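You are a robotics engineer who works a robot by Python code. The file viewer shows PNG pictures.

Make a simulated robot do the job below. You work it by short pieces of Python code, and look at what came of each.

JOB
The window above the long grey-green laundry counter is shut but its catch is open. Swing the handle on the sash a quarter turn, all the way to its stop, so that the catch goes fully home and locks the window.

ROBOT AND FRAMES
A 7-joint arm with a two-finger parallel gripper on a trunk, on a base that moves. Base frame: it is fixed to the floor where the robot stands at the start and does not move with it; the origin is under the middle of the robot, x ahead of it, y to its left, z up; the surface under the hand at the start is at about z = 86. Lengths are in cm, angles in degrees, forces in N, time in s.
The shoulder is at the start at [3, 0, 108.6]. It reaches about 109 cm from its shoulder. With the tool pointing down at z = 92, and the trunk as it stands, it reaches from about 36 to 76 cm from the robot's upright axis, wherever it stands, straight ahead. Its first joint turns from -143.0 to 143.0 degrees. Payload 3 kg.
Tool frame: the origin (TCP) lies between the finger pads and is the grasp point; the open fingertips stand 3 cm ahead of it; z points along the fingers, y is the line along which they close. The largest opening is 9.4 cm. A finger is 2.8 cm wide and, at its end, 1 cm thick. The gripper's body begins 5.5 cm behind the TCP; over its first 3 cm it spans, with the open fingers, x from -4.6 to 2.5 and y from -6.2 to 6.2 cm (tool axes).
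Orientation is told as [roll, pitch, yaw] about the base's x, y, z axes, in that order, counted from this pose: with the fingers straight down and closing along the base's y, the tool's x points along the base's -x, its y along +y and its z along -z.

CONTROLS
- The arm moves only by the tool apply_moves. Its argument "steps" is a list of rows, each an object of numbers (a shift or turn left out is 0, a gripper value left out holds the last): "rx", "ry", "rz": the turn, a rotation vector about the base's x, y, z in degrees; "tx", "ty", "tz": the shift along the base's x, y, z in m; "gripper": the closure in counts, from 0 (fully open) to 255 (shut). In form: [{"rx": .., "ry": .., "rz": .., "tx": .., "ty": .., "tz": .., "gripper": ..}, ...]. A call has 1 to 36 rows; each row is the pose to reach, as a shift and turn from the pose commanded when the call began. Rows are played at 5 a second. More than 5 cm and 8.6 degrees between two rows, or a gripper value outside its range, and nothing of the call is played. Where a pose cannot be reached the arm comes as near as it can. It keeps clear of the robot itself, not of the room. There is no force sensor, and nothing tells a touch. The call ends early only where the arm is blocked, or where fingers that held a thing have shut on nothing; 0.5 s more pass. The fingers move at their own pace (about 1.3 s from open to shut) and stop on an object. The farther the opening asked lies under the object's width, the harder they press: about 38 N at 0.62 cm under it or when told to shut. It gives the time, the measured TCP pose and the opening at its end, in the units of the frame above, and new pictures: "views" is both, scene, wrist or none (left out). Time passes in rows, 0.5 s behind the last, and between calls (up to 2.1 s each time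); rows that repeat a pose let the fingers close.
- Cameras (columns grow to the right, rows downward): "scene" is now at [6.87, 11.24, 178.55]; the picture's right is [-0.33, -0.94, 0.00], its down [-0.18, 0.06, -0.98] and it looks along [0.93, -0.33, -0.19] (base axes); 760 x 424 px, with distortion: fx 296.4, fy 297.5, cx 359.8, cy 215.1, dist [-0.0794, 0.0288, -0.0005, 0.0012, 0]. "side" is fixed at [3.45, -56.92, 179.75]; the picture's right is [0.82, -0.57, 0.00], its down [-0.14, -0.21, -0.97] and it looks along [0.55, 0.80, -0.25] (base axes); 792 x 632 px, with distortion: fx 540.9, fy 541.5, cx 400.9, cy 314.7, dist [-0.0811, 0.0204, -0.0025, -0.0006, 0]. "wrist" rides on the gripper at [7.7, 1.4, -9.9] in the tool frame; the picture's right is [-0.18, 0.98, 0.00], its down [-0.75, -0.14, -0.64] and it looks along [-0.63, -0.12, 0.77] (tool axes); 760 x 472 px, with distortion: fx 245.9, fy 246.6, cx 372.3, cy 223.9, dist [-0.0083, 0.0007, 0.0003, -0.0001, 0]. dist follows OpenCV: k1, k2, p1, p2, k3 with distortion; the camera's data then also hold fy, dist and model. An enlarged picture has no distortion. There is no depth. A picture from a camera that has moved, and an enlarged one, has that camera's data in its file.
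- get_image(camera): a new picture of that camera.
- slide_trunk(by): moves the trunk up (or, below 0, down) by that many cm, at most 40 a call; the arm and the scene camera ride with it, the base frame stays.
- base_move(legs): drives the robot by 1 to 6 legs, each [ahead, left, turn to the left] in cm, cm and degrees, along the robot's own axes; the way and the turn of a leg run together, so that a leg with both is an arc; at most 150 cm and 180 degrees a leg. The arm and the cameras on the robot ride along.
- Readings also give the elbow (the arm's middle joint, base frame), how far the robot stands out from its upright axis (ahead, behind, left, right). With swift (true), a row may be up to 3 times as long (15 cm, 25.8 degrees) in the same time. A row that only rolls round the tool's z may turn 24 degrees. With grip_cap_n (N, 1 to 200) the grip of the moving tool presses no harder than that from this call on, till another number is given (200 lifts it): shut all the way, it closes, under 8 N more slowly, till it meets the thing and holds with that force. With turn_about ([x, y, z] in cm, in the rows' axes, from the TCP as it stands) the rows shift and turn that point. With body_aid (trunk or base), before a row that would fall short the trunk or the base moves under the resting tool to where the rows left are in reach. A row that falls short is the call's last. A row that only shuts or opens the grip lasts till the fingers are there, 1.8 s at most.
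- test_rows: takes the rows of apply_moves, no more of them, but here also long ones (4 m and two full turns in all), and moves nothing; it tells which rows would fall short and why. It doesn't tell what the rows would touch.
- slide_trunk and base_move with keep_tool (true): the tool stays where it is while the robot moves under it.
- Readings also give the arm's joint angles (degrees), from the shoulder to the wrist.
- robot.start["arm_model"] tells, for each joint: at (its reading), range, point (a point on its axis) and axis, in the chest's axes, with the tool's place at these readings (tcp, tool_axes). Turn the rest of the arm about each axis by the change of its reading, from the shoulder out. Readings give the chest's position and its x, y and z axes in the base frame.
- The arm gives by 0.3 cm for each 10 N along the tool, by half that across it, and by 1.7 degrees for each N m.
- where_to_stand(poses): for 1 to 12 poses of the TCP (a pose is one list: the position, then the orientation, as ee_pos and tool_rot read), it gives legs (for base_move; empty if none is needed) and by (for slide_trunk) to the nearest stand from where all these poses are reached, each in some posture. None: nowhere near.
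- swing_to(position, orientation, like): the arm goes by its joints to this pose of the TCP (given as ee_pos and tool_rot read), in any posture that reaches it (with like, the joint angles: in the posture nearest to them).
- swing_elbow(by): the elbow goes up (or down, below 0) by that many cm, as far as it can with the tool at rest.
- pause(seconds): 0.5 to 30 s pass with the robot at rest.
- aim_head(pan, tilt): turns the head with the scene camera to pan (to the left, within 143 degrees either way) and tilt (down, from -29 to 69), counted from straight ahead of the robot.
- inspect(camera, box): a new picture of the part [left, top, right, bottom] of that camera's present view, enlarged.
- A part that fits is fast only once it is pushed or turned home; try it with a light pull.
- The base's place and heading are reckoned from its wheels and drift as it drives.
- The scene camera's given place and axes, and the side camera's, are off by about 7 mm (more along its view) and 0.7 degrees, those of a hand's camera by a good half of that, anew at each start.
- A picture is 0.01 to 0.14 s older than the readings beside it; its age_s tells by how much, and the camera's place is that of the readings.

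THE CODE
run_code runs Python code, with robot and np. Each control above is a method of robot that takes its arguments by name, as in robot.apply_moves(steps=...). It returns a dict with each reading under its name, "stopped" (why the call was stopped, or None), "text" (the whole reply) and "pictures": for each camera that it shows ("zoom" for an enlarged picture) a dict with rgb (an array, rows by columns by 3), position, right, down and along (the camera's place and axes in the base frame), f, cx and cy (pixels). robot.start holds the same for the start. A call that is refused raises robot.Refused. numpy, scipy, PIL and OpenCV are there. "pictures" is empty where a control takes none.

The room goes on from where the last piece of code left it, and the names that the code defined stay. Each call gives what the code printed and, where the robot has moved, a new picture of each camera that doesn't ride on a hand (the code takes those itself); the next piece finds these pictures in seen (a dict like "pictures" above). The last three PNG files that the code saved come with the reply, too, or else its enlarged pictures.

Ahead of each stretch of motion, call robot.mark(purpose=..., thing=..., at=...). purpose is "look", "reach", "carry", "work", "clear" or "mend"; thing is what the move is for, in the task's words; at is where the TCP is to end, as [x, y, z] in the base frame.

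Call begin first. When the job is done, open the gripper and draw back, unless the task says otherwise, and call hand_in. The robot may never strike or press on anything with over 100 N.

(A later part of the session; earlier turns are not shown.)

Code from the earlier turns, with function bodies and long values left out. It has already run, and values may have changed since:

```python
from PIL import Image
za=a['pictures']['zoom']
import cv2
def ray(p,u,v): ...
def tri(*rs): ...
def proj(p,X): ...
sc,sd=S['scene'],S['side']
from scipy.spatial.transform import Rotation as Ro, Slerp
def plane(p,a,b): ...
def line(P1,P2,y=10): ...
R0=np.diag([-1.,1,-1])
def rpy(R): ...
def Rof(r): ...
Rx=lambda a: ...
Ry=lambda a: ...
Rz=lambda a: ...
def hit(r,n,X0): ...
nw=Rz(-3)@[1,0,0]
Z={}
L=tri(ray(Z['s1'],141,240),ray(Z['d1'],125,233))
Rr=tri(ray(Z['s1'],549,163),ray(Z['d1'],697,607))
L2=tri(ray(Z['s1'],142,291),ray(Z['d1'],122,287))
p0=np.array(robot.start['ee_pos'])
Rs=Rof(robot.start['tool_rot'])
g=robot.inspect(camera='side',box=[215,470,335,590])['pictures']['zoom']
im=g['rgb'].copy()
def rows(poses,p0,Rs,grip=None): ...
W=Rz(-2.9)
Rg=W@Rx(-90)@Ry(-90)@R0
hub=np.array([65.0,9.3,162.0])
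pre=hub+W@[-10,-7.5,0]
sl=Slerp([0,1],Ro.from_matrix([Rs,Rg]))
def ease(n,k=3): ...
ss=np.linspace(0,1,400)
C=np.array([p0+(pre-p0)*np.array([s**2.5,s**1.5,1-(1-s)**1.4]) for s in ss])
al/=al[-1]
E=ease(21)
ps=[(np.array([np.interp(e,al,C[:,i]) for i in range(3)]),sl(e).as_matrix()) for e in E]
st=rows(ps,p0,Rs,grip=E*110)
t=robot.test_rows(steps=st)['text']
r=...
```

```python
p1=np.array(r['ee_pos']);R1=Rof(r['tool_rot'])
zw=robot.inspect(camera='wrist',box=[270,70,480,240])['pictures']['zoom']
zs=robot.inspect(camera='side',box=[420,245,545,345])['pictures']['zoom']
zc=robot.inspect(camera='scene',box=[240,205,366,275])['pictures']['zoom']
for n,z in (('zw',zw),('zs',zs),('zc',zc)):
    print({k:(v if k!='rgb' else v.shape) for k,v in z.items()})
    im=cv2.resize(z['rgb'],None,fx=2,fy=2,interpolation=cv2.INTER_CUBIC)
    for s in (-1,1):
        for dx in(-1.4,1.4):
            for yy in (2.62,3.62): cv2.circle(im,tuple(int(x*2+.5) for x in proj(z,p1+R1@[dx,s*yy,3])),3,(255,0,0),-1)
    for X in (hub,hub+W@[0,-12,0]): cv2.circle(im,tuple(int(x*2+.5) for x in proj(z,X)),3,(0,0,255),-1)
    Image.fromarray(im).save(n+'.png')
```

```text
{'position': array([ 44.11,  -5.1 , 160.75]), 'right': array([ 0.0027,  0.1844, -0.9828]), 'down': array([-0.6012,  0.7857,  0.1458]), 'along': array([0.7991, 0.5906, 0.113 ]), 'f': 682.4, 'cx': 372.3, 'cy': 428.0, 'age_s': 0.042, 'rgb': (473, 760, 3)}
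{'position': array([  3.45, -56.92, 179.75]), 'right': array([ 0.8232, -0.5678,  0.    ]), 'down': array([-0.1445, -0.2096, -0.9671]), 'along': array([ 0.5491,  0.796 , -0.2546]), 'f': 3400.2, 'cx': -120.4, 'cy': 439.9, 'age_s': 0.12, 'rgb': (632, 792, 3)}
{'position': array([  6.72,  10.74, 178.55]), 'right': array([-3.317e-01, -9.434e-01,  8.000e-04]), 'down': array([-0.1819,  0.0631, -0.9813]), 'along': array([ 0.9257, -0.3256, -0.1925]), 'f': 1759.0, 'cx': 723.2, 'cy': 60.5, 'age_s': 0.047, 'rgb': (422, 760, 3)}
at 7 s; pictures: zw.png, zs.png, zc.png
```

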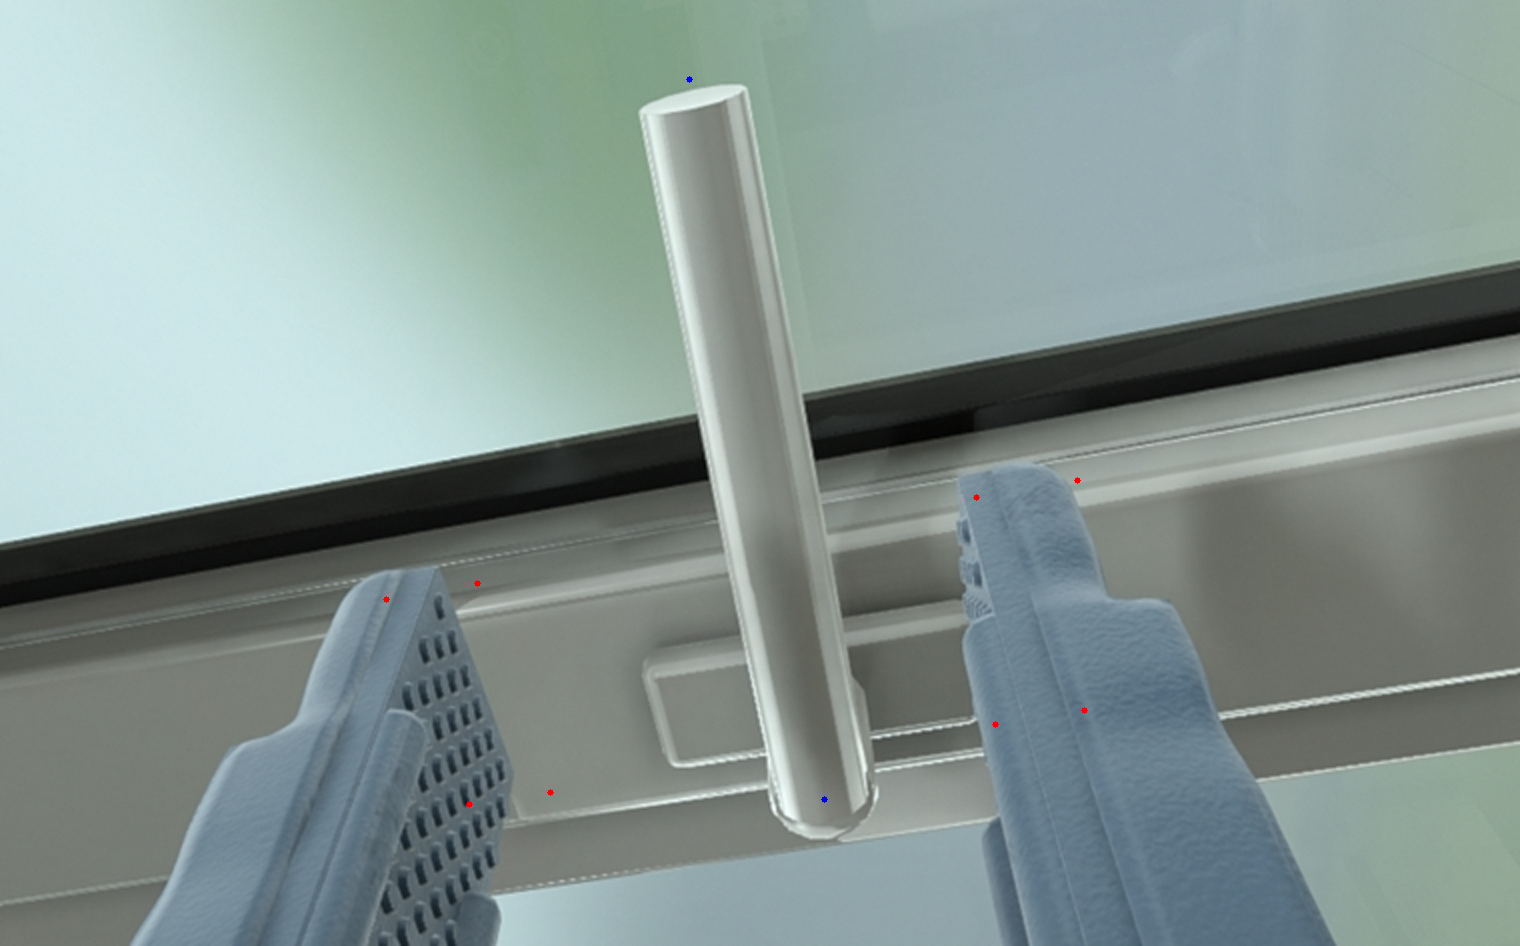

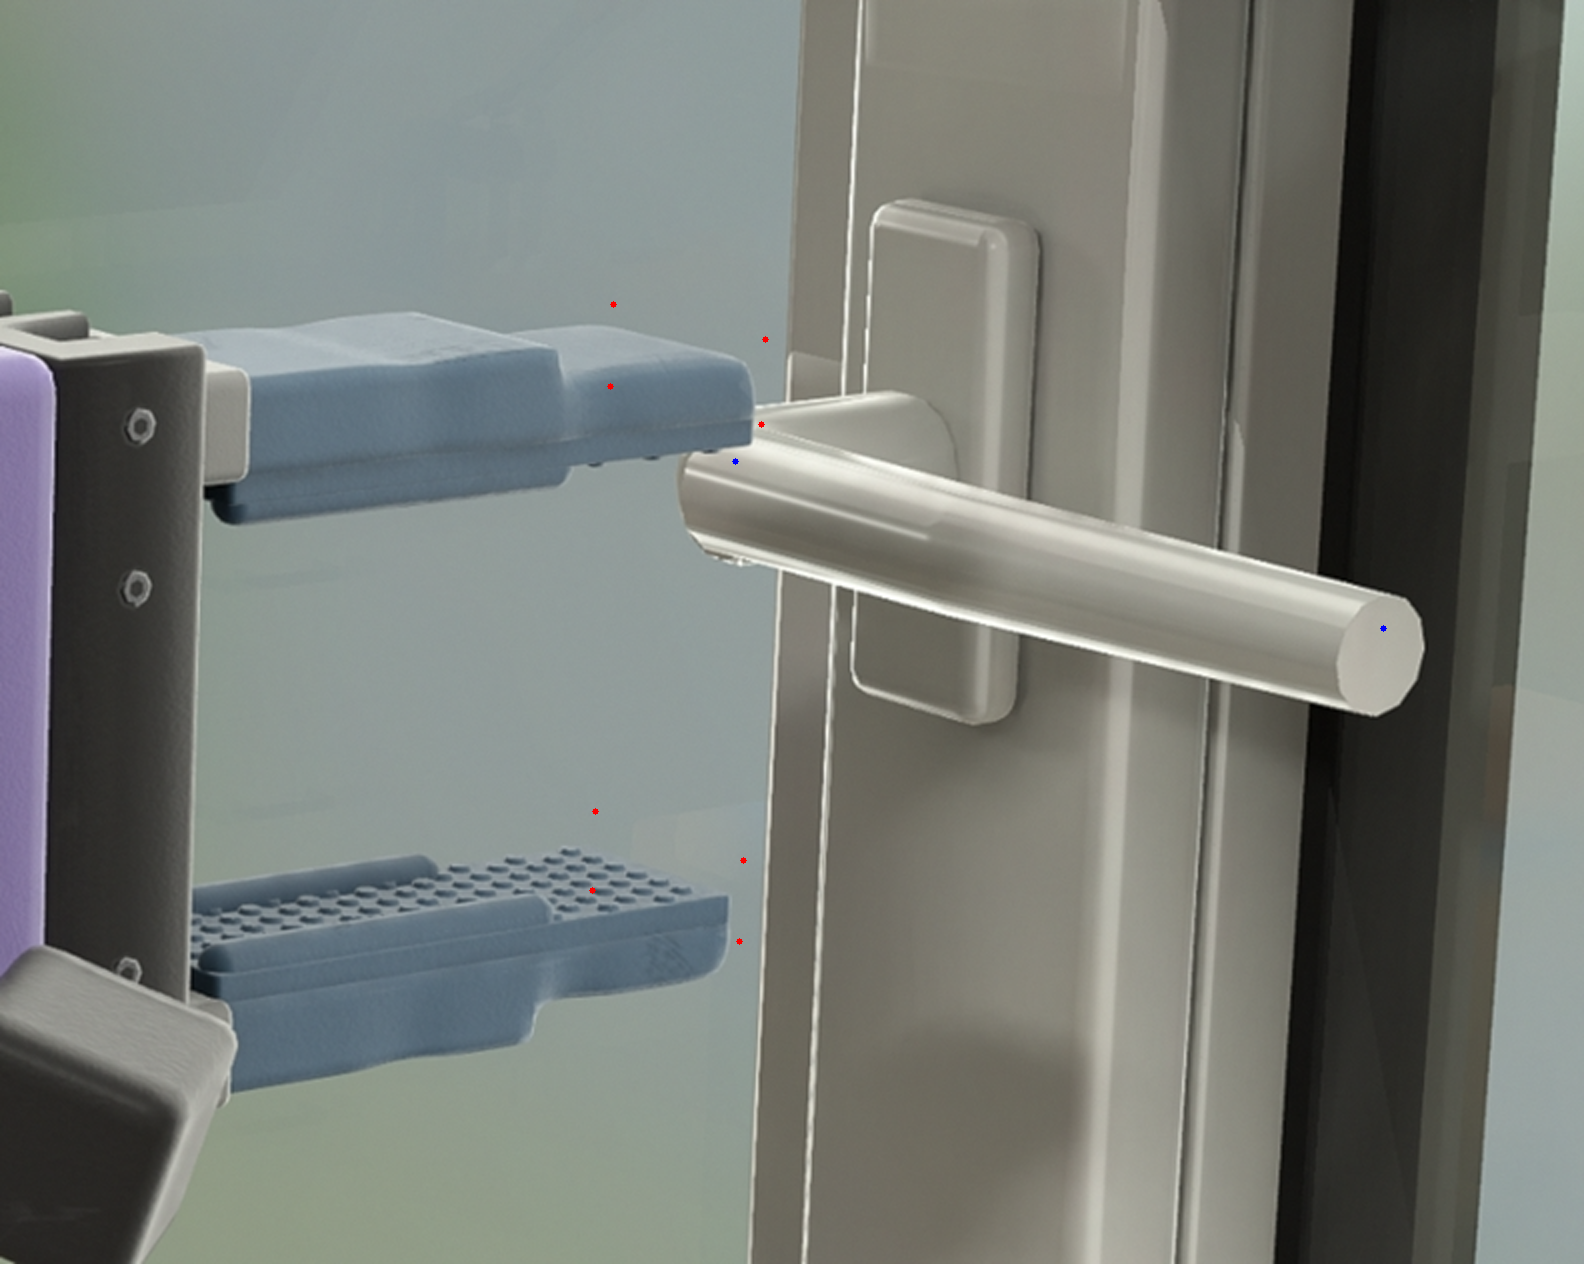

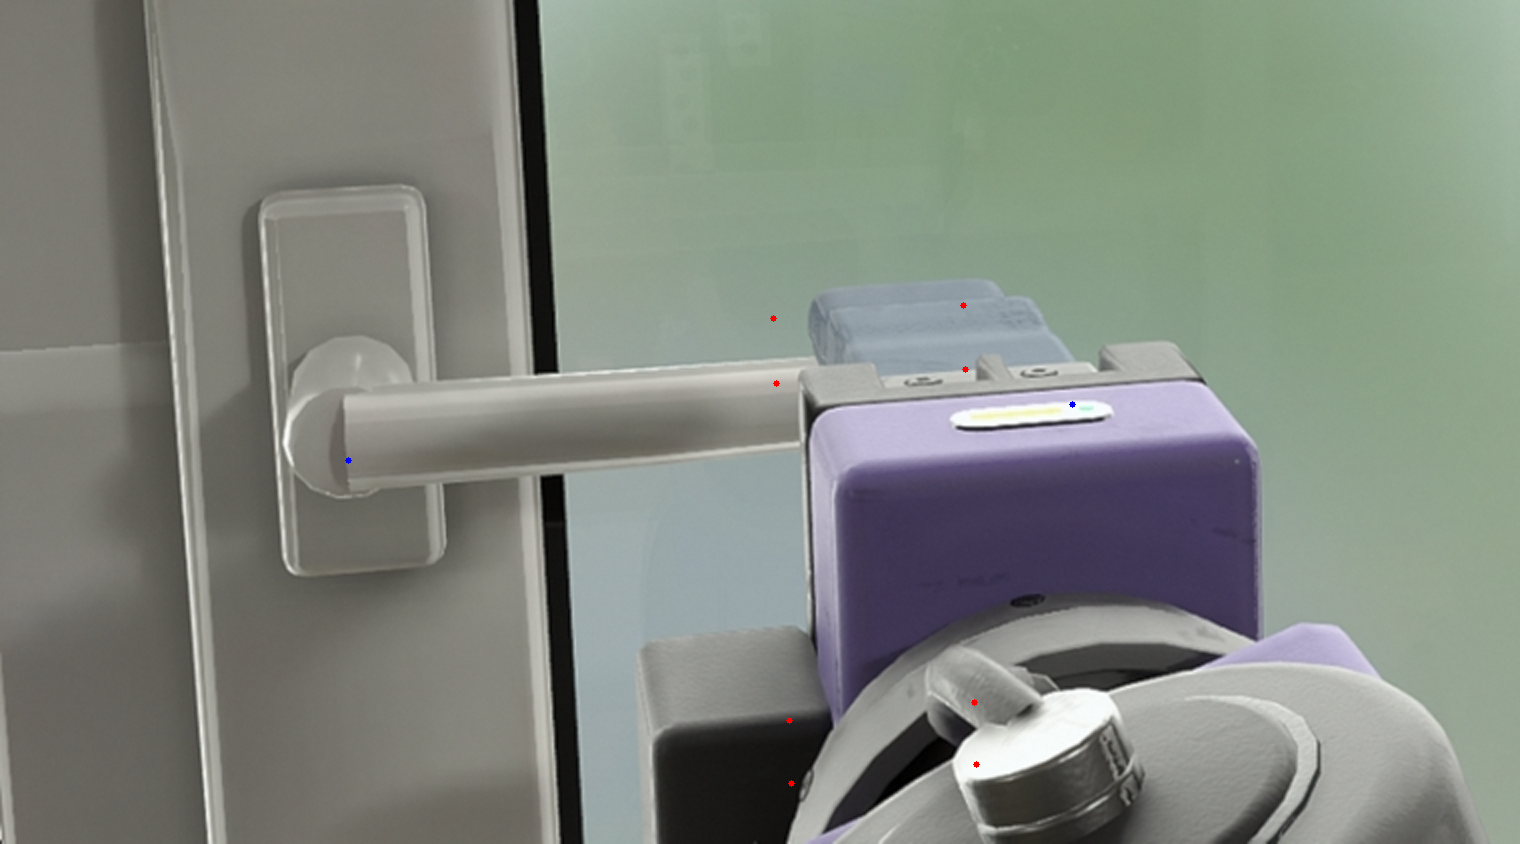

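```python
tipC=p1+R1@[0,0,3]
def corr(z,off,frac):
    # off: seen minus predicted (px of z) at the fingertips; frac: the share put down to a shift of the camera
    q=dict(z);dep=(tipC-z['position'])@z['along'];off=np.array(off,float)
    q['position']=z['position']-frac*dep/z['f']*(off[0]*z['right']+off[1]*z['down'])
    q['cx']=z['cx']+(1-frac)*off[0];q['cy']=z['cy']+(1-frac)*off[1];return q
for fr in (0.3,0.6,0.9):
    cw=corr(zw,(-14,-9),min(1,fr+.2));cs=corr(zs,(-6,14),fr);cc=corr(zc,(18.5,-13.5),fr);ca=corr(za,np.array((18.5,-13.5))*za['f']/zc['f'],fr)
    T=tri(ray(cw,346.5,49.5),ray(cs,690,327.5),ray(ca,568,218))
    H=tri(ray(cw,411,399),ray(cs,362,245),ray(cc,173.5,221))
    print(fr,T,H,np.linalg.norm(T[0]-H[0]))
    print('  rose TL/TR',tri(ray(cw,339,383),ray(cs,437,108),ray(cc,133,102)),tri(ray(cw,325,338),ray(cs,495,119),ray(cc,207,98)))
print('dia',122/2*np.linalg.norm(T[0]-zs['position'])/zs['f'])
```

```text
0.3 (array([ 65.31,  -2.04, 161.75]), [0.03, 0.02, 0.02]) (array([ 65.51,   9.92, 161.76]), [0.11, 0.07, 0.04]) 11.96167630392998
  rose TL/TR (array([ 69.12,  10.98, 165.01]), [0.19, 0.07, 0.12]) (array([ 68.92,   8.55, 165.05]), [0.16, 0.08, 0.1])
0.6 (array([ 65.28,  -2.07, 161.77]), [0.03, 0.02, 0.02]) (array([ 65.49,   9.88, 161.79]), [0.06, 0.04, 0.02]) 11.951861779655923
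  rose TL/TR (array([ 69.09,  10.93, 165.04]), [0.12, 0.03, 0.09]) (array([ 68.89,   8.5 , 165.08]), [0.11, 0.05, 0.07])
0.9 (array([ 65.26,  -2.09, 161.79]), [0.03, 0.02, 0.02]) (array([ 65.47,   9.85, 161.8 ]), [0.03, 0.03, 0.01]) 11.941850777831718
  rose TL/TR (array([ 69.06,  10.89, 165.06]), [0.08, 0.01, 0.08]) (array([ 68.85,   8.46, 165.1 ]), [0.08, 0.03, 0.06])
dia 1.5169076987874288
at 7 s; pictures: none, as the robot has not moved
```

```python
hub=np.array([65.7,9.88,161.78]);rad=8.0
G=hub+W@[-0.9,-rad,0]
sl=Slerp([0,1],Ro.from_matrix([R1,Rg]))
E=[0.15,0.42,0.69,0.9,1.0]
ps=[(p1+(G-p1)*e,sl(e).as_matrix()) for e in E]+[(G,Rg)]
robot.mark(purpose='reach',thing='window handle',at=[float(x) for x in G])
r=robot.apply_moves(steps=rows(ps,p1,R1,grip=[110,118,126,134,140,255]),views='wrist');print(r['text'],G)
def look(tag):
    out={}
    for n,c,bx in (('zw','wrist',[230,60,520,300]),('zs','side',[430,235,570,375]),('zc','scene',[215,205,366,310])):
        out[n]=robot.inspect(camera=c,box=bx)['pictures']['zoom'];Image.fromarray(out[n]['rgb']).save(n+tag+'.png')
    return out
V2=look('2')
```

```text
time_s: 8.7
ee_pos: [64.58, 1.97, 161.79]
tool_rot: [-90.0, 0.0, 87.1]
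opening: 1.68
joint angles: [-12.2, 0.5, 5.4, 23.4, -118.5, 5.5, 18.4]
elbow: [18.53, -1.15, 163.86]
joints allow a turn about the tool's z of: [200.0, -250.0]
trunk travel left (down, up): [-17.8, 21.2]
robot x, y, heading: [-0.05, 0.49, -0.0]
stands out: [67.5, 29.3, 26.7, 26.8]
chest position: [0.11, 0.04, 117.12]
chest axes: [[1.0, 0.0, -0.0011], [0.0, 1.0, -0.0005], [0.0011, 0.0005, 1.0]]
head pan, tilt: [-19.4, 11.1] [ 64.39640906   1.93577879 161.78      ]
at 9 s; pictures: scene, side, zw2.png, zs2.png, zc2.png
```

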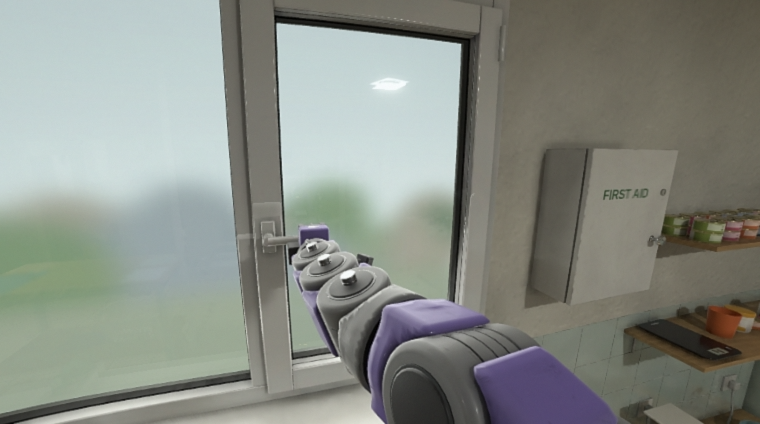

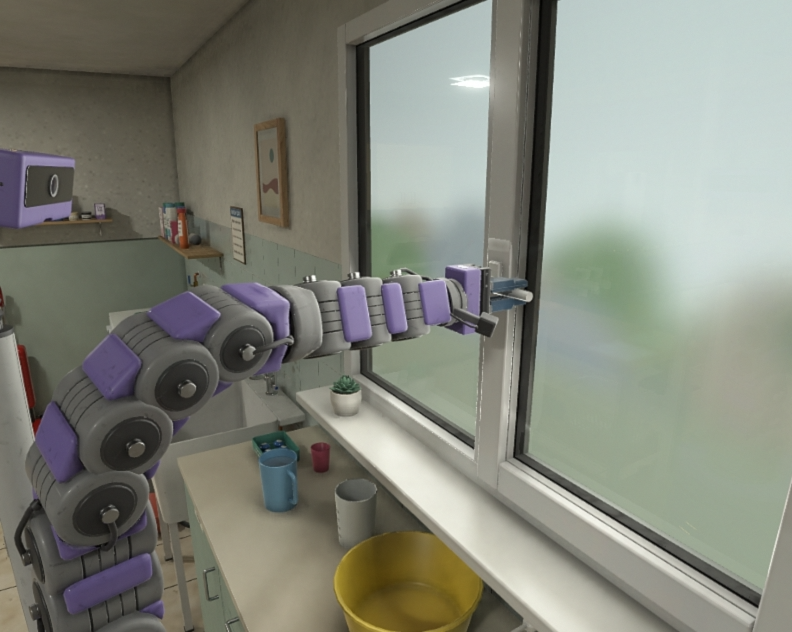

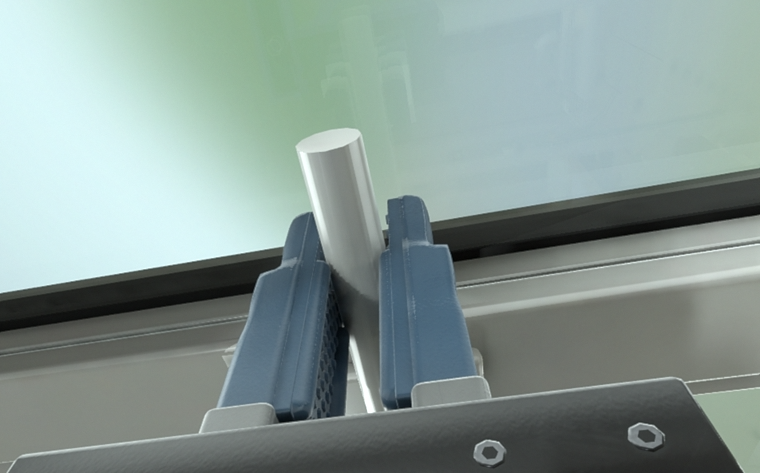

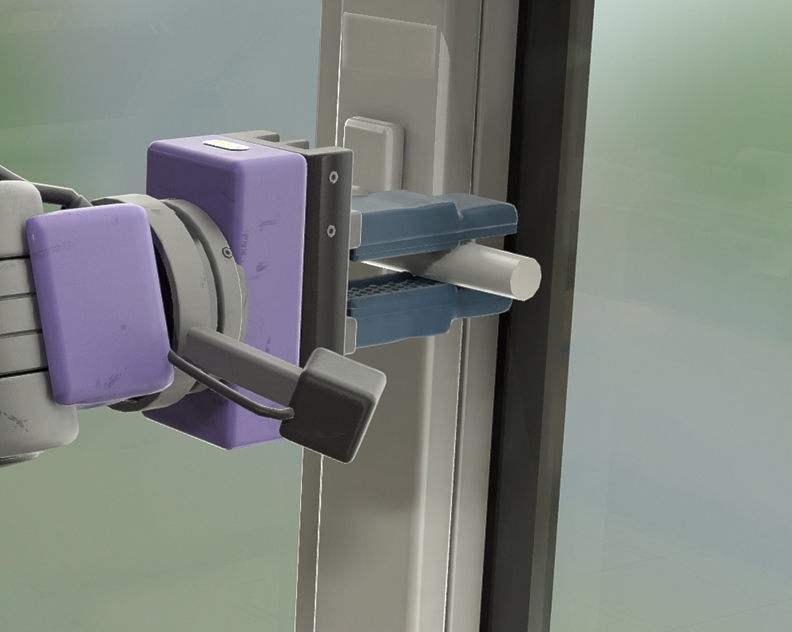

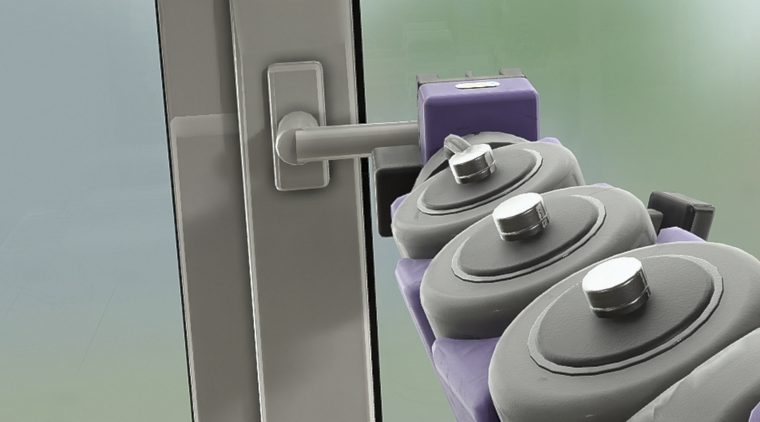

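```python
p2=np.array(r['ee_pos']);R2=Rof(r['tool_rot']);ax=W@[1,0,0]
def arc(t):
    Q=Ro.from_rotvec(ax*t,degrees=True).as_matrix();return hub+Q@(p2-hub),Q@R2
def state(r):
    p=np.array(r['ee_pos']);v=W.T@(p-hub);v0=W.T@(p2-hub)
    a=np.degrees(np.arctan2(-v[2],-v[1])-np.arctan2(-v0[2],-v0[1]))
    rv=W.T@Ro.from_matrix(Rof(r['tool_rot'])@R2.T).as_rotvec(degrees=True)
    print('arc angle %.1f radius %.2f depth %.2f'%(a,np.hypot(v[1],v[2]),v[0]),'rot',rv.round(1),'open',r['opening'],r['stopped']);return a
robot.mark(purpose='work',thing='window handle',at=[float(x) for x in arc(90)[0]])
r=robot.apply_moves(steps=rows([arc(2),arc(5)],*arc(0)));a=state(r)
if a>4 and not r['stopped'] and r['opening']<1.8:
    ts=[9,15,22,29,36,43,50,57,63,69,74,79,83,86,88.5,90]
    r=robot.apply_moves(steps=rows([arc(t) for t in ts],*arc(5)));state(r)
print(r['text'])
V3=look('3')
```

```text
arc angle -0.5 radius 7.93 depth -0.95 rot [ 2.4 -0.6  0.2] open 1.76 None
time_s: 9.5
ee_pos: [64.35, 2.01, 161.86]
tool_rot: [-90.6, -2.4, 87.3]
opening: 1.76
joint angles: [-14.5, 0.4, 7.5, 23.5, -122.0, 6.4, 20.2]
elbow: [18.94, -2.01, 163.29]
joints allow a turn about the tool's z of: [190.0, -260.0]
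trunk travel left (down, up): [-17.8, 21.2]
robot x, y, heading: [-0.04, 0.5, -0.0]
stands out: [67.5, 29.3, 26.7, 26.8]
chest position: [-0.01, 0.12, 117.06]
chest axes: [[1.0, 0.0, -0.0001], [0.0, 1.0, -0.0009], [0.0001, 0.0009, 1.0]]
head pan, tilt: [-19.4, 11.1]
at 9 s; pictures: scene, side, zw3.png, zs3.png, zc3.png
```

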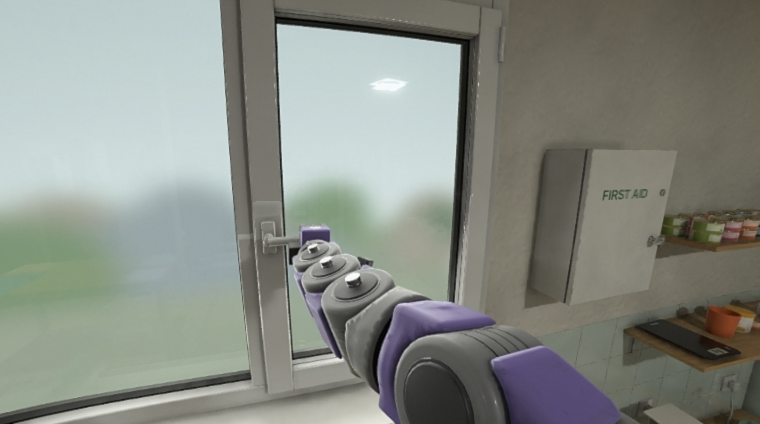

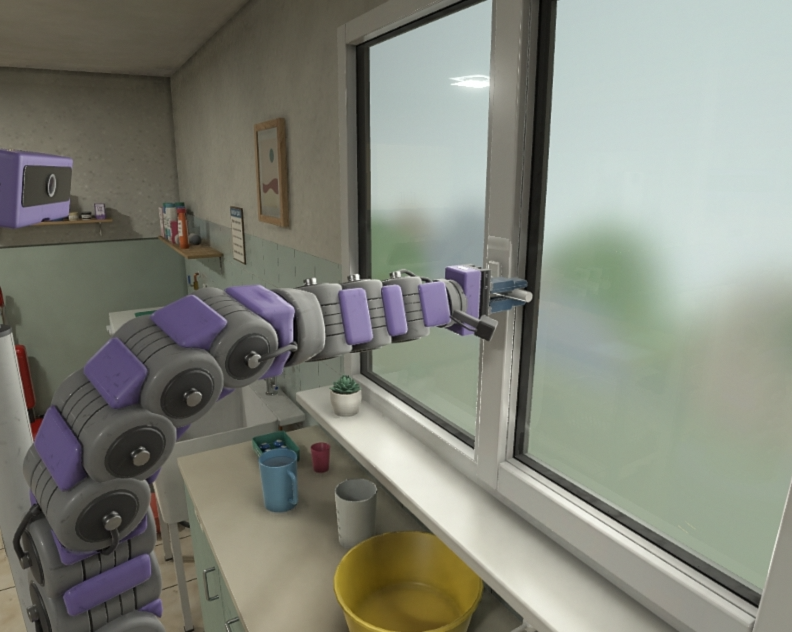

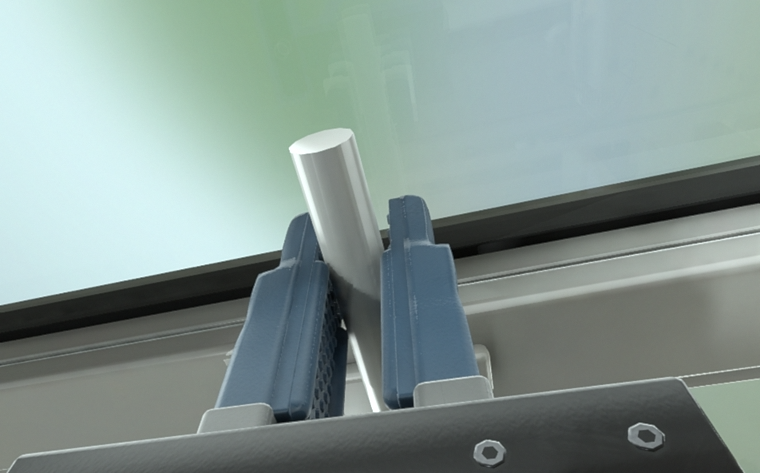

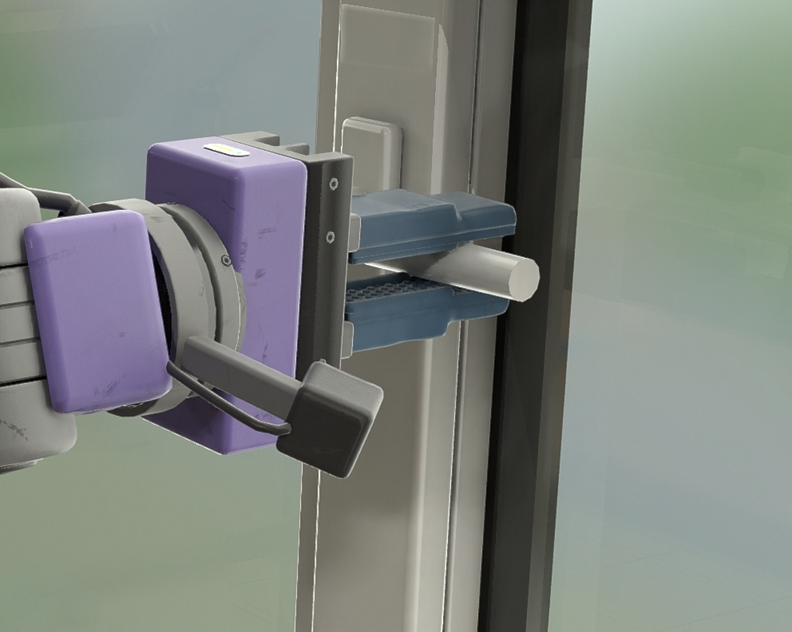

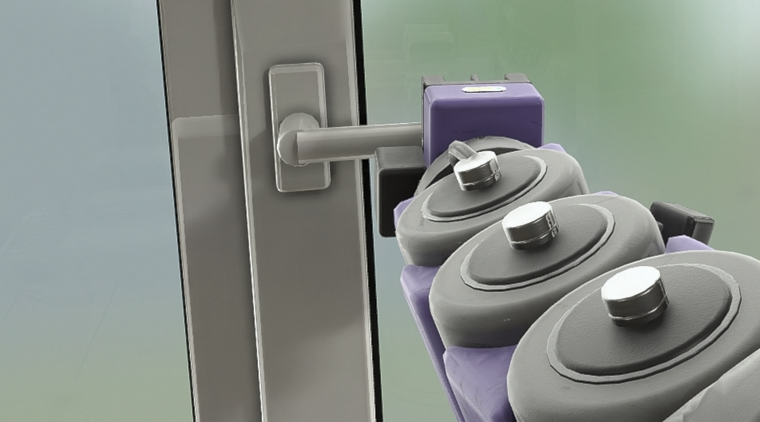

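```python
robot.mark(purpose='work',thing='window handle',at=[float(x) for x in arc(-5)[0]])
r=robot.apply_moves(steps=rows([arc(0),arc(-5)],*arc(5)));a=state(r)
print(r['text'])
V4=look('4')
```

```text
arc angle -0.9 radius 7.97 depth -0.87 rot [-2.4  0.8  0.4] open 1.76 None
time_s: 10.3
ee_pos: [64.43, 1.97, 161.92]
tool_rot: [-89.2, 2.4, 87.5]
opening: 1.76
joint angles: [-9.0, 0.6, 3.0, 23.2, -114.0, 4.1, 16.2]
elbow: [18.45, -0.27, 163.76]
joints allow a turn about the tool's z of: [210.0, -250.0]
trunk travel left (down, up): [-17.8, 21.2]
robot x, y, heading: [-0.07, 0.49, -0.0]
stands out: [67.6, 29.3, 26.7, 26.8]
chest position: [0.18, 0.04, 116.93]
chest axes: [[1.0, 0.0, -0.0016], [0.0, 1.0, -0.0001], [0.0016, 0.0001, 1.0]]
head pan, tilt: [-19.4, 11.1]
at 10 s; pictures: scene, side, zw4.png, zs4.png, zc4.png
```

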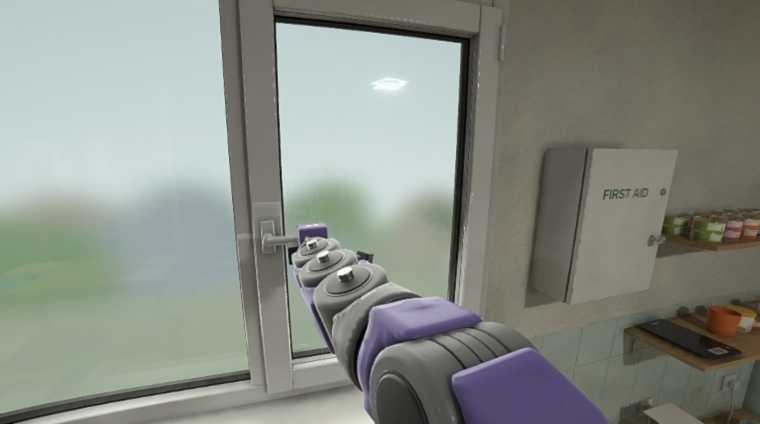

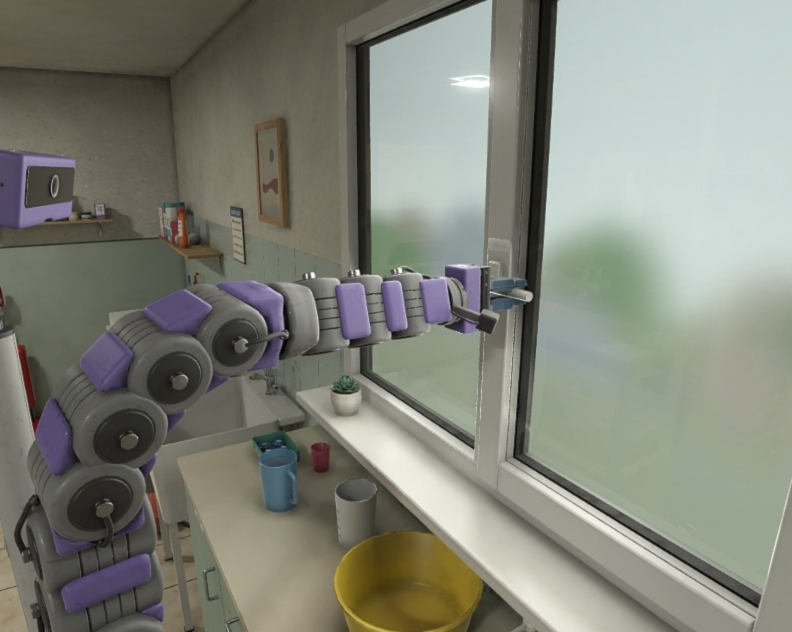

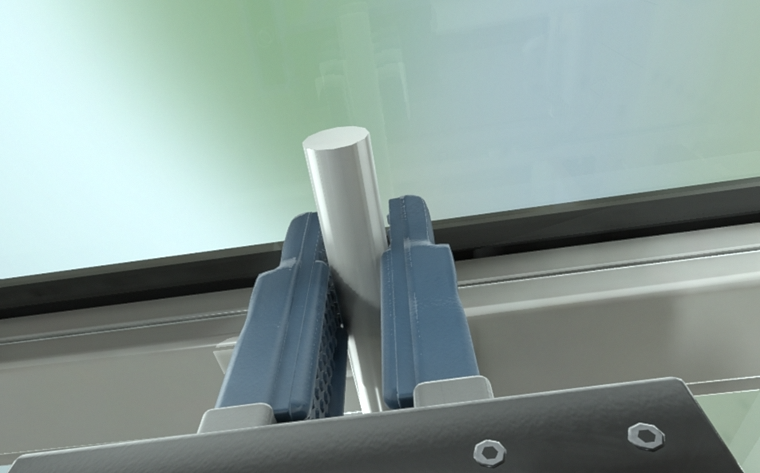

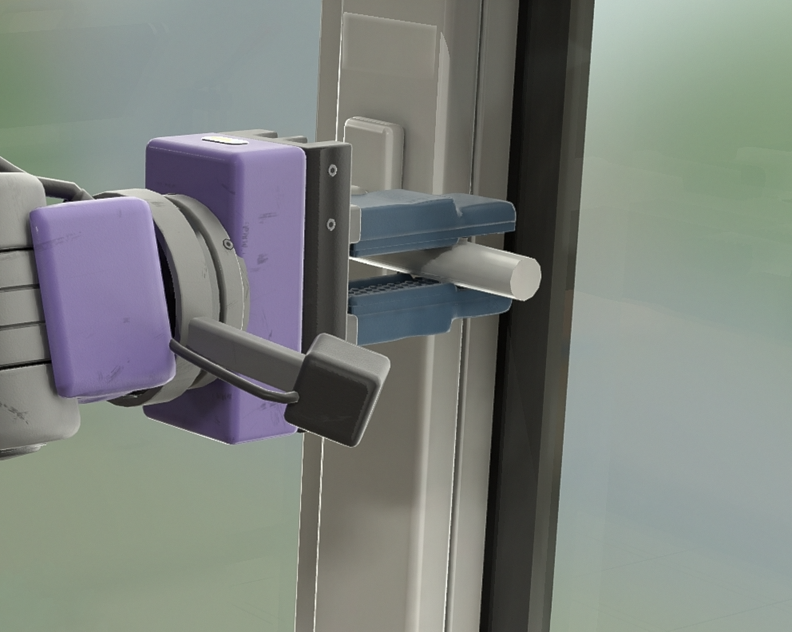

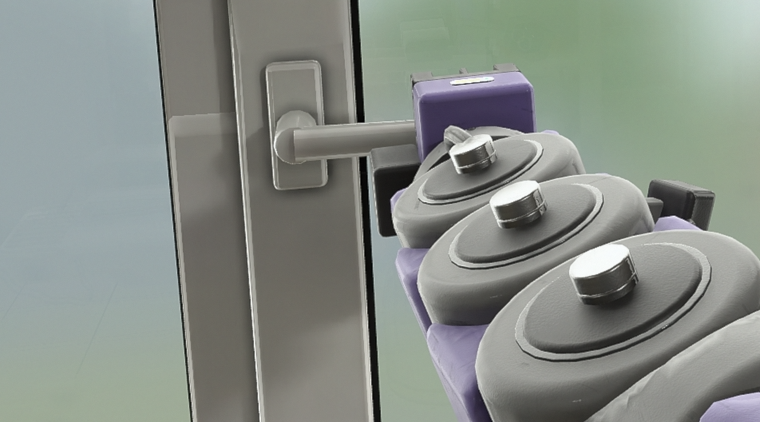

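```python
def shift(A,B,box):
    l,t,rr,bb=box;ga=cv2.cvtColor(A['rgb'],cv2.COLOR_RGB2GRAY).astype(np.float32)[t:bb,l:rr];gb=cv2.cvtColor(B['rgb'],cv2.COLOR_RGB2GRAY).astype(np.float32)
    M=np.array([[1,0,l],[0,1,t]],np.float32)
    cc_,M=cv2.findTransformECC(ga,gb,M,cv2.MOTION_TRANSLATION,(3,200,1e-6),None,3);return (M[:,2]-[l,t]).round(2)
for n,V in (('down',V3),('up',V4)):
    print(n,'tip',shift(V2['zs'],V['zs'],(516,248,548,308)),'rose',shift(V2['zs'],V['zs'],(356,108,412,150)),V['zs']['f'])
am=robot.start['arm_model']
def fk(q):
    T=np.eye(4);axs=[]
    for i in range(7):
        a=np.array(am['axis'][i]);p=np.array(am['point'][i]);Q=Ro.from_rotvec(a*(q[i]-am['at'][i]),degrees=True).as_matrix()
        axs.append((T[:3,:3]@a,T[:3,:3]@p+T[:3,3]))
        M=np.eye(4);M[:3,:3]=Q;M[:3,3]=p-Q@p;T=T@M
    X=T[:3,:3]@am['tcp']+T[:3,3]
    J=np.array([np.r_[np.cross(a,(X-p)/100),a] for a,p in axs]).T
    return X,J
np.set_printoptions(suppress=True,precision=3,linewidth=150)
for q in (am['at'],[-12.2,0.5,5.4,23.4,-118.5,5.5,18.4]):
    X,J=fk(q);print(X);print(J)
    n=np.linalg.norm(J[3:],axis=0);Cc=J@np.diag(1/n)@J.T;print(Cc)
print(r.keys())
```

```text
down tip [-1.58  0.85] rose [-1.81  0.15] 2423.2
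up tip [-0.02 -0.01] rose [-0.03 -0.03] 2423.2
[ 38.62  40.71 -16.7 ]
[[ 0.411 -0.659  0.122 -0.884 -0.126 -0.432  0.   ]
 [-0.358 -0.573  0.006 -1.385  0.138 -0.395 -0.   ]
 [-0.    -1.454  0.084 -0.552  0.    -0.003 -0.   ]
 [ 0.002 -1.973  0.99  -3.17   0.516 -2.026  0.003]
 [ 0.003  2.26   0.867  2.322  0.474  2.213  0.006]
 [-1.     0.004 -1.506 -0.748 -0.714  0.007 -1.   ]]
[[ 0.594  0.325  0.447  1.422 -1.333 -0.249]
 [ 0.325  0.788  0.47   1.814 -1.46   0.512]
 [ 0.447  0.47   0.785  1.438 -1.382  0.038]
 [ 1.422  1.814  1.438  5.934 -4.147 -0.533]
 [-1.333 -1.46  -1.382 -4.147  5.283 -1.426]
 [-0.249  0.512  0.038 -0.533 -1.426  3.783]]
[68.131  0.762 45.647]
[[ 0.013  0.975  0.083 -0.023 -0.001 -0.028  0.   ]
 [-0.654  0.216 -0.413  0.341 -0.033 -0.555  0.   ]
 [-0.002 -1.756 -0.272 -1.744 -0.101  0.182  0.   ]
 [ 0.002 -0.634  1.954 -0.812  0.971 -0.038  0.999]
 [ 0.003  2.932  0.423  3.842  0.222 -0.934 -0.049]
 [-1.     0.009 -0.048  0.761 -0.086 -2.851  0.003]]
[[ 0.321  0.048 -0.574 -0.121  0.957  0.01 ]
 [ 0.048  0.662 -0.248 -0.545  0.614  1.26 ]
 [-0.574 -0.248  1.847  0.36  -3.528 -0.493]
 [-0.121 -0.545  0.36   4.15  -0.808 -0.25 ]
 [ 0.957  0.614 -3.528 -0.808  6.988  1.594]
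 [ 0.01   1.26  -0.493 -0.25   1.594  3.862]]
dict_keys(['stopped', 'text', 'time_s', 'ee_pos', 'tool_rot', 'opening', 'joint angles', 'elbow', "joints allow a turn about the tool's z of", 'trunk travel left (down, up)', 'robot x, y, heading', 'stands out', 'chest position', 'chest axes', 'head pan, tilt', 'pictures'])
at 10 s; pictures: none, as the robot has not moved
```

```python
def cmd(t,lead=0,push=0,twist=0):
    p,_=arc(t);_,R=arc(t+twist)
    tan=W@Rx(t)@[0,0,-1]
    return p+lead*tan+push*ax,R
cur=arc(-5)
robot.mark(purpose='work',thing='window handle',at=[float(x) for x in arc(90)[0]])
ps=[cmd(1,0,0.1),cmd(4,0.35,0.35),cmd(6,0.65,0.55)]
r=robot.apply_moves(steps=rows(ps,*cur));cur=ps[-1];a=state(r)
print(r['text'])
V5=look('5')
```

```text
arc angle 1.9 radius 7.86 depth -0.81 rot [ 3.9 -1.2  0.2] open 1.72 None
time_s: 11.2
ee_pos: [64.49, 2.08, 161.53]
tool_rot: [-91.2, -3.9, 87.3]
opening: 1.72
joint angles: [-16.8, 0.4, 9.4, 23.6, -125.8, 7.3, 21.6]
elbow: [19.7, -2.98, 162.52]
joints allow a turn about the tool's z of: [190.0, -260.0]
trunk travel left (down, up): [-17.8, 21.2]
robot x, y, heading: [-0.05, 0.48, -0.0]
stands out: [67.6, 29.4, 26.7, 26.8]
chest position: [-0.16, 0.09, 117.09]
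chest axes: [[1.0, -0.0001, 0.0017], [0.0001, 1.0, -0.0005], [-0.0017, 0.0005, 1.0]]
head pan, tilt: [-19.4, 11.1]
at 11 s; pictures: scene, side, zw5.png, zs5.png, zc5.png
```

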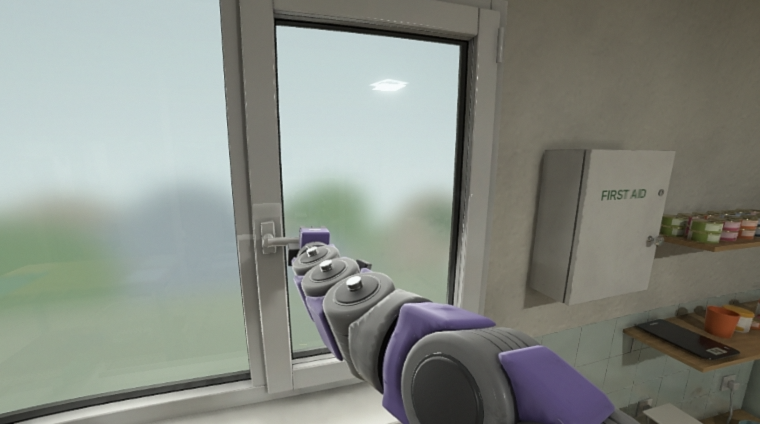

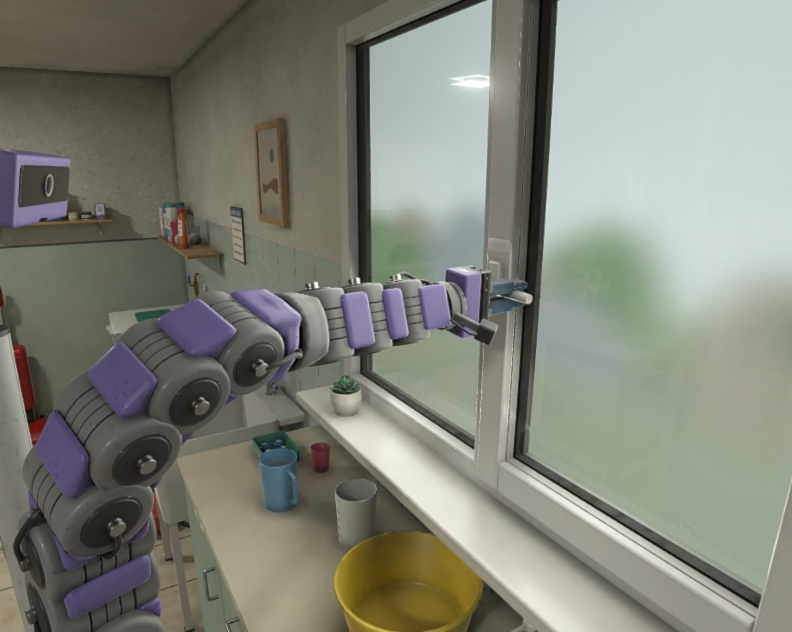

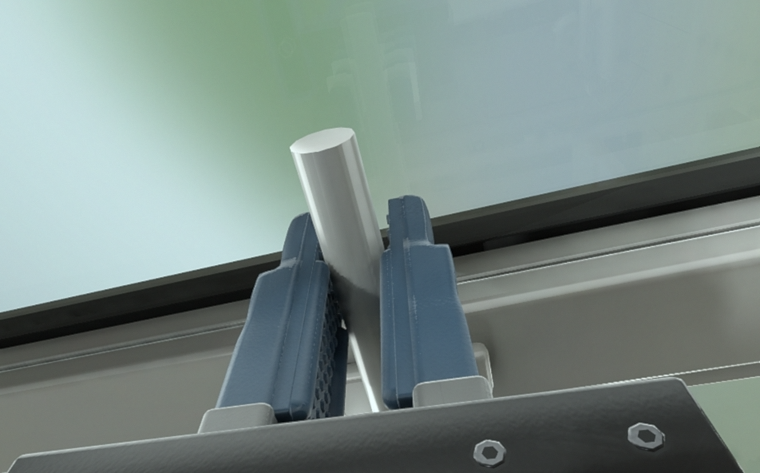

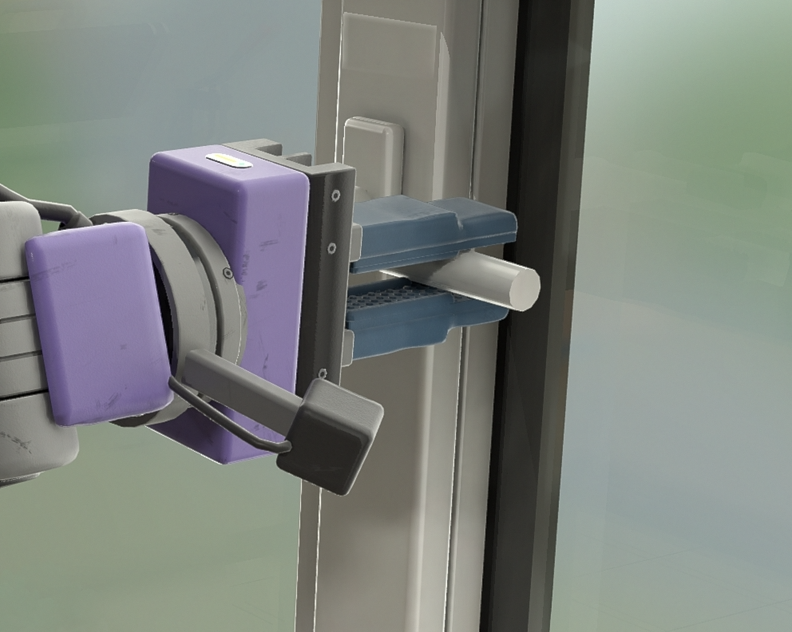

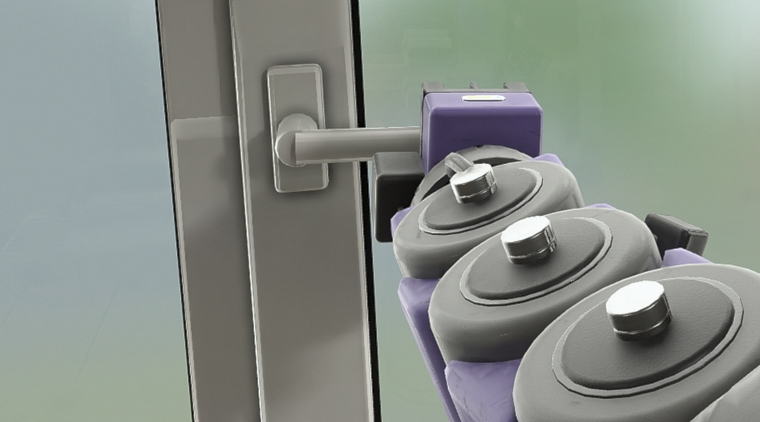

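```python
def c2(t):
    c=np.cos(np.radians(min(t,90)))
    return cmd(t,0.2+0.45*c,0.3+0.25*c)
robot.mark(purpose='work',thing='window handle',at=[float(x) for x in arc(90)[0]])
for ts in ([9,12,14],[18,23,28,33,38,43,48,53,58,62,65]):
    ps=[c2(t) for t in ts]
    r=robot.apply_moves(steps=rows(ps,*cur));cur=ps[-1];a=state(r)
    if r['stopped'] or a<ts[-1]-7: break
print(r['text'])
V6=look('6')
```

```text
arc angle 10.7 radius 8.02 depth -0.71 rot [12.2 -1.4 -0. ] open 1.71 None
arc angle 58.5 radius 7.81 depth -0.83 rot [63.  -1.5 -1. ] open 1.88 None
time_s: 14.5
ee_pos: [64.66, 5.84, 155.13]
tool_rot: [-91.5, -63.0, 86.9]
opening: 1.88
joint angles: [-38.8, -1.4, 27.3, 25.5, -147.2, 17.6, 66.4]
elbow: [24.16, -6.62, 155.58]
joints allow a turn about the tool's z of: [110.0, -340.0]
trunk travel left (down, up): [-17.8, 21.2]
robot x, y, heading: [-0.05, 0.48, -0.0]
stands out: [67.8, 29.6, 26.7, 26.8]
chest position: [-0.07, -0.67, 117.19]
chest axes: [[1.0, -0.0002, 0.001], [0.0002, 1.0, 0.0058], [-0.001, -0.0058, 1.0]]
head pan, tilt: [-19.4, 11.1]
at 15 s; pictures: scene, side, zw6.png, zs6.png, zc6.png
```

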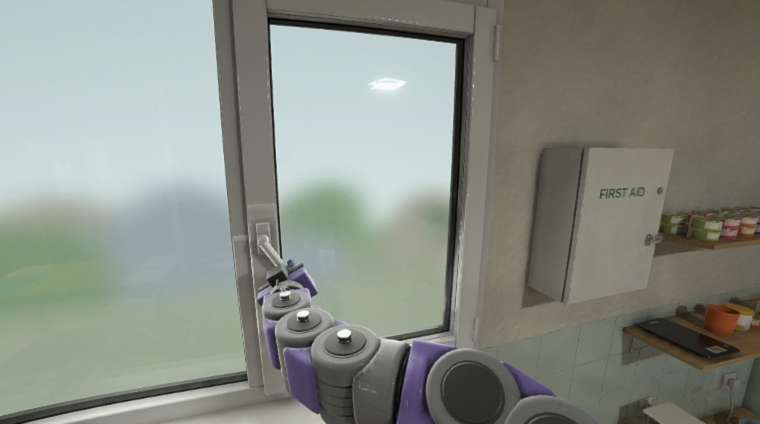

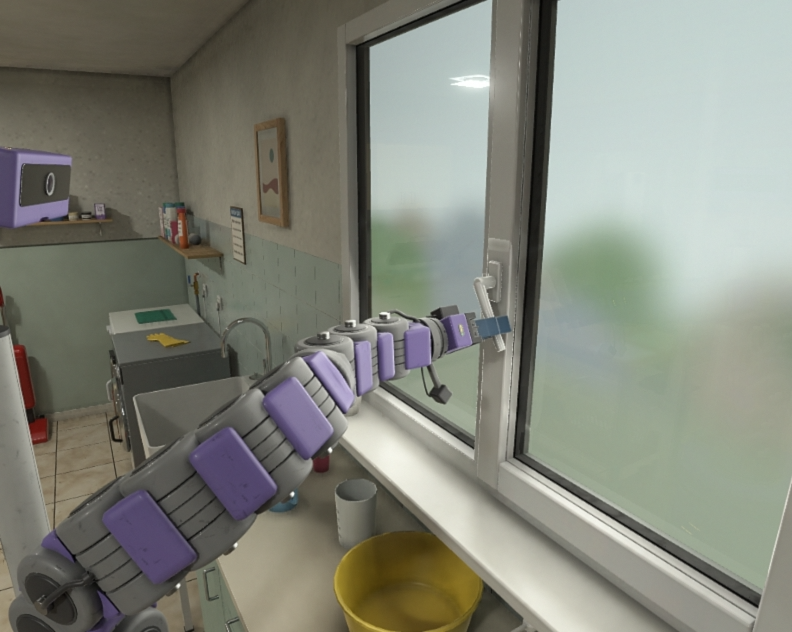

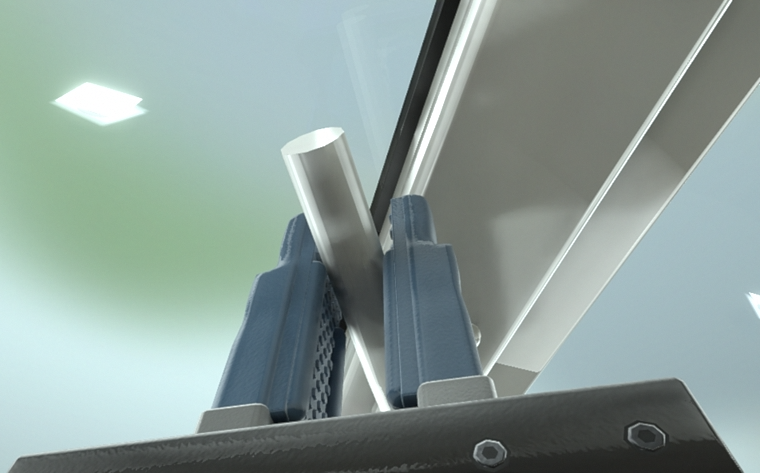

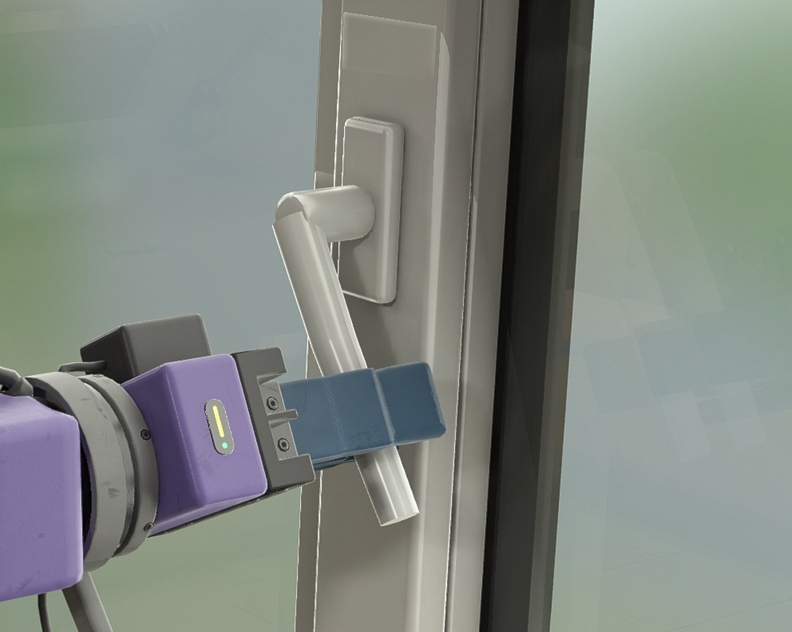

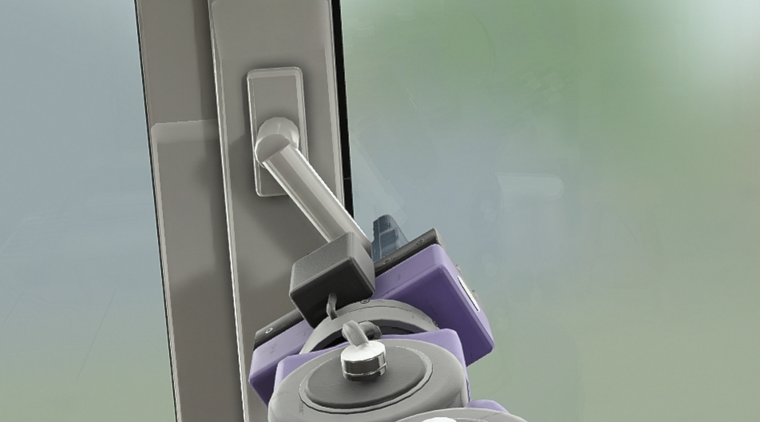

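```python
ps=[cmd(t,l,0.35) for t,l in ((67,0.65),(71,0.85),(76,0.95),(81,1.0),(85,1.05),(88.5,1.1),(91,1.2),(92.5,1.35))]
t=robot.test_rows(steps=rows(ps+[cmd(94,2.5,.35)],*cur))['text'];print(t)
if 'every row' in t:
    robot.mark(purpose='work',thing='window handle',at=[float(x) for x in arc(90)[0]])
    r=robot.apply_moves(steps=rows(ps,*cur));cur=ps[-1];a=state(r)
    print(r['text'])
    V7=look('7')
```

```text
every row is in reach
arc angle 91.2 radius 8.02 depth -0.76 rot [91.5 -1.  -1.4] open 1.71 None
time_s: 16.4
ee_pos: [64.95, 10.08, 153.76]
tool_rot: [78.6, -88.5, -83.0]
opening: 1.71
joint angles: [-45.4, -0.6, 26.5, 25.2, -145.8, 19.5, 96.3]
elbow: [25.68, -2.79, 155.71]
joints allow a turn about the tool's z of: [80.0, -360.0]
trunk travel left (down, up): [-17.8, 21.2]
robot x, y, heading: [-0.06, 0.49, -0.0]
stands out: [68.1, 29.7, 26.7, 26.9]
chest position: [0.09, -1.09, 116.95]
chest axes: [[1.0, -0.0002, -0.0002], [0.0002, 1.0, 0.0096], [0.0002, -0.0096, 1.0]]
head pan, tilt: [-19.4, 11.1]
at 16 s; pictures: scene, side, zw7.png, zs7.png, zc7.png
```

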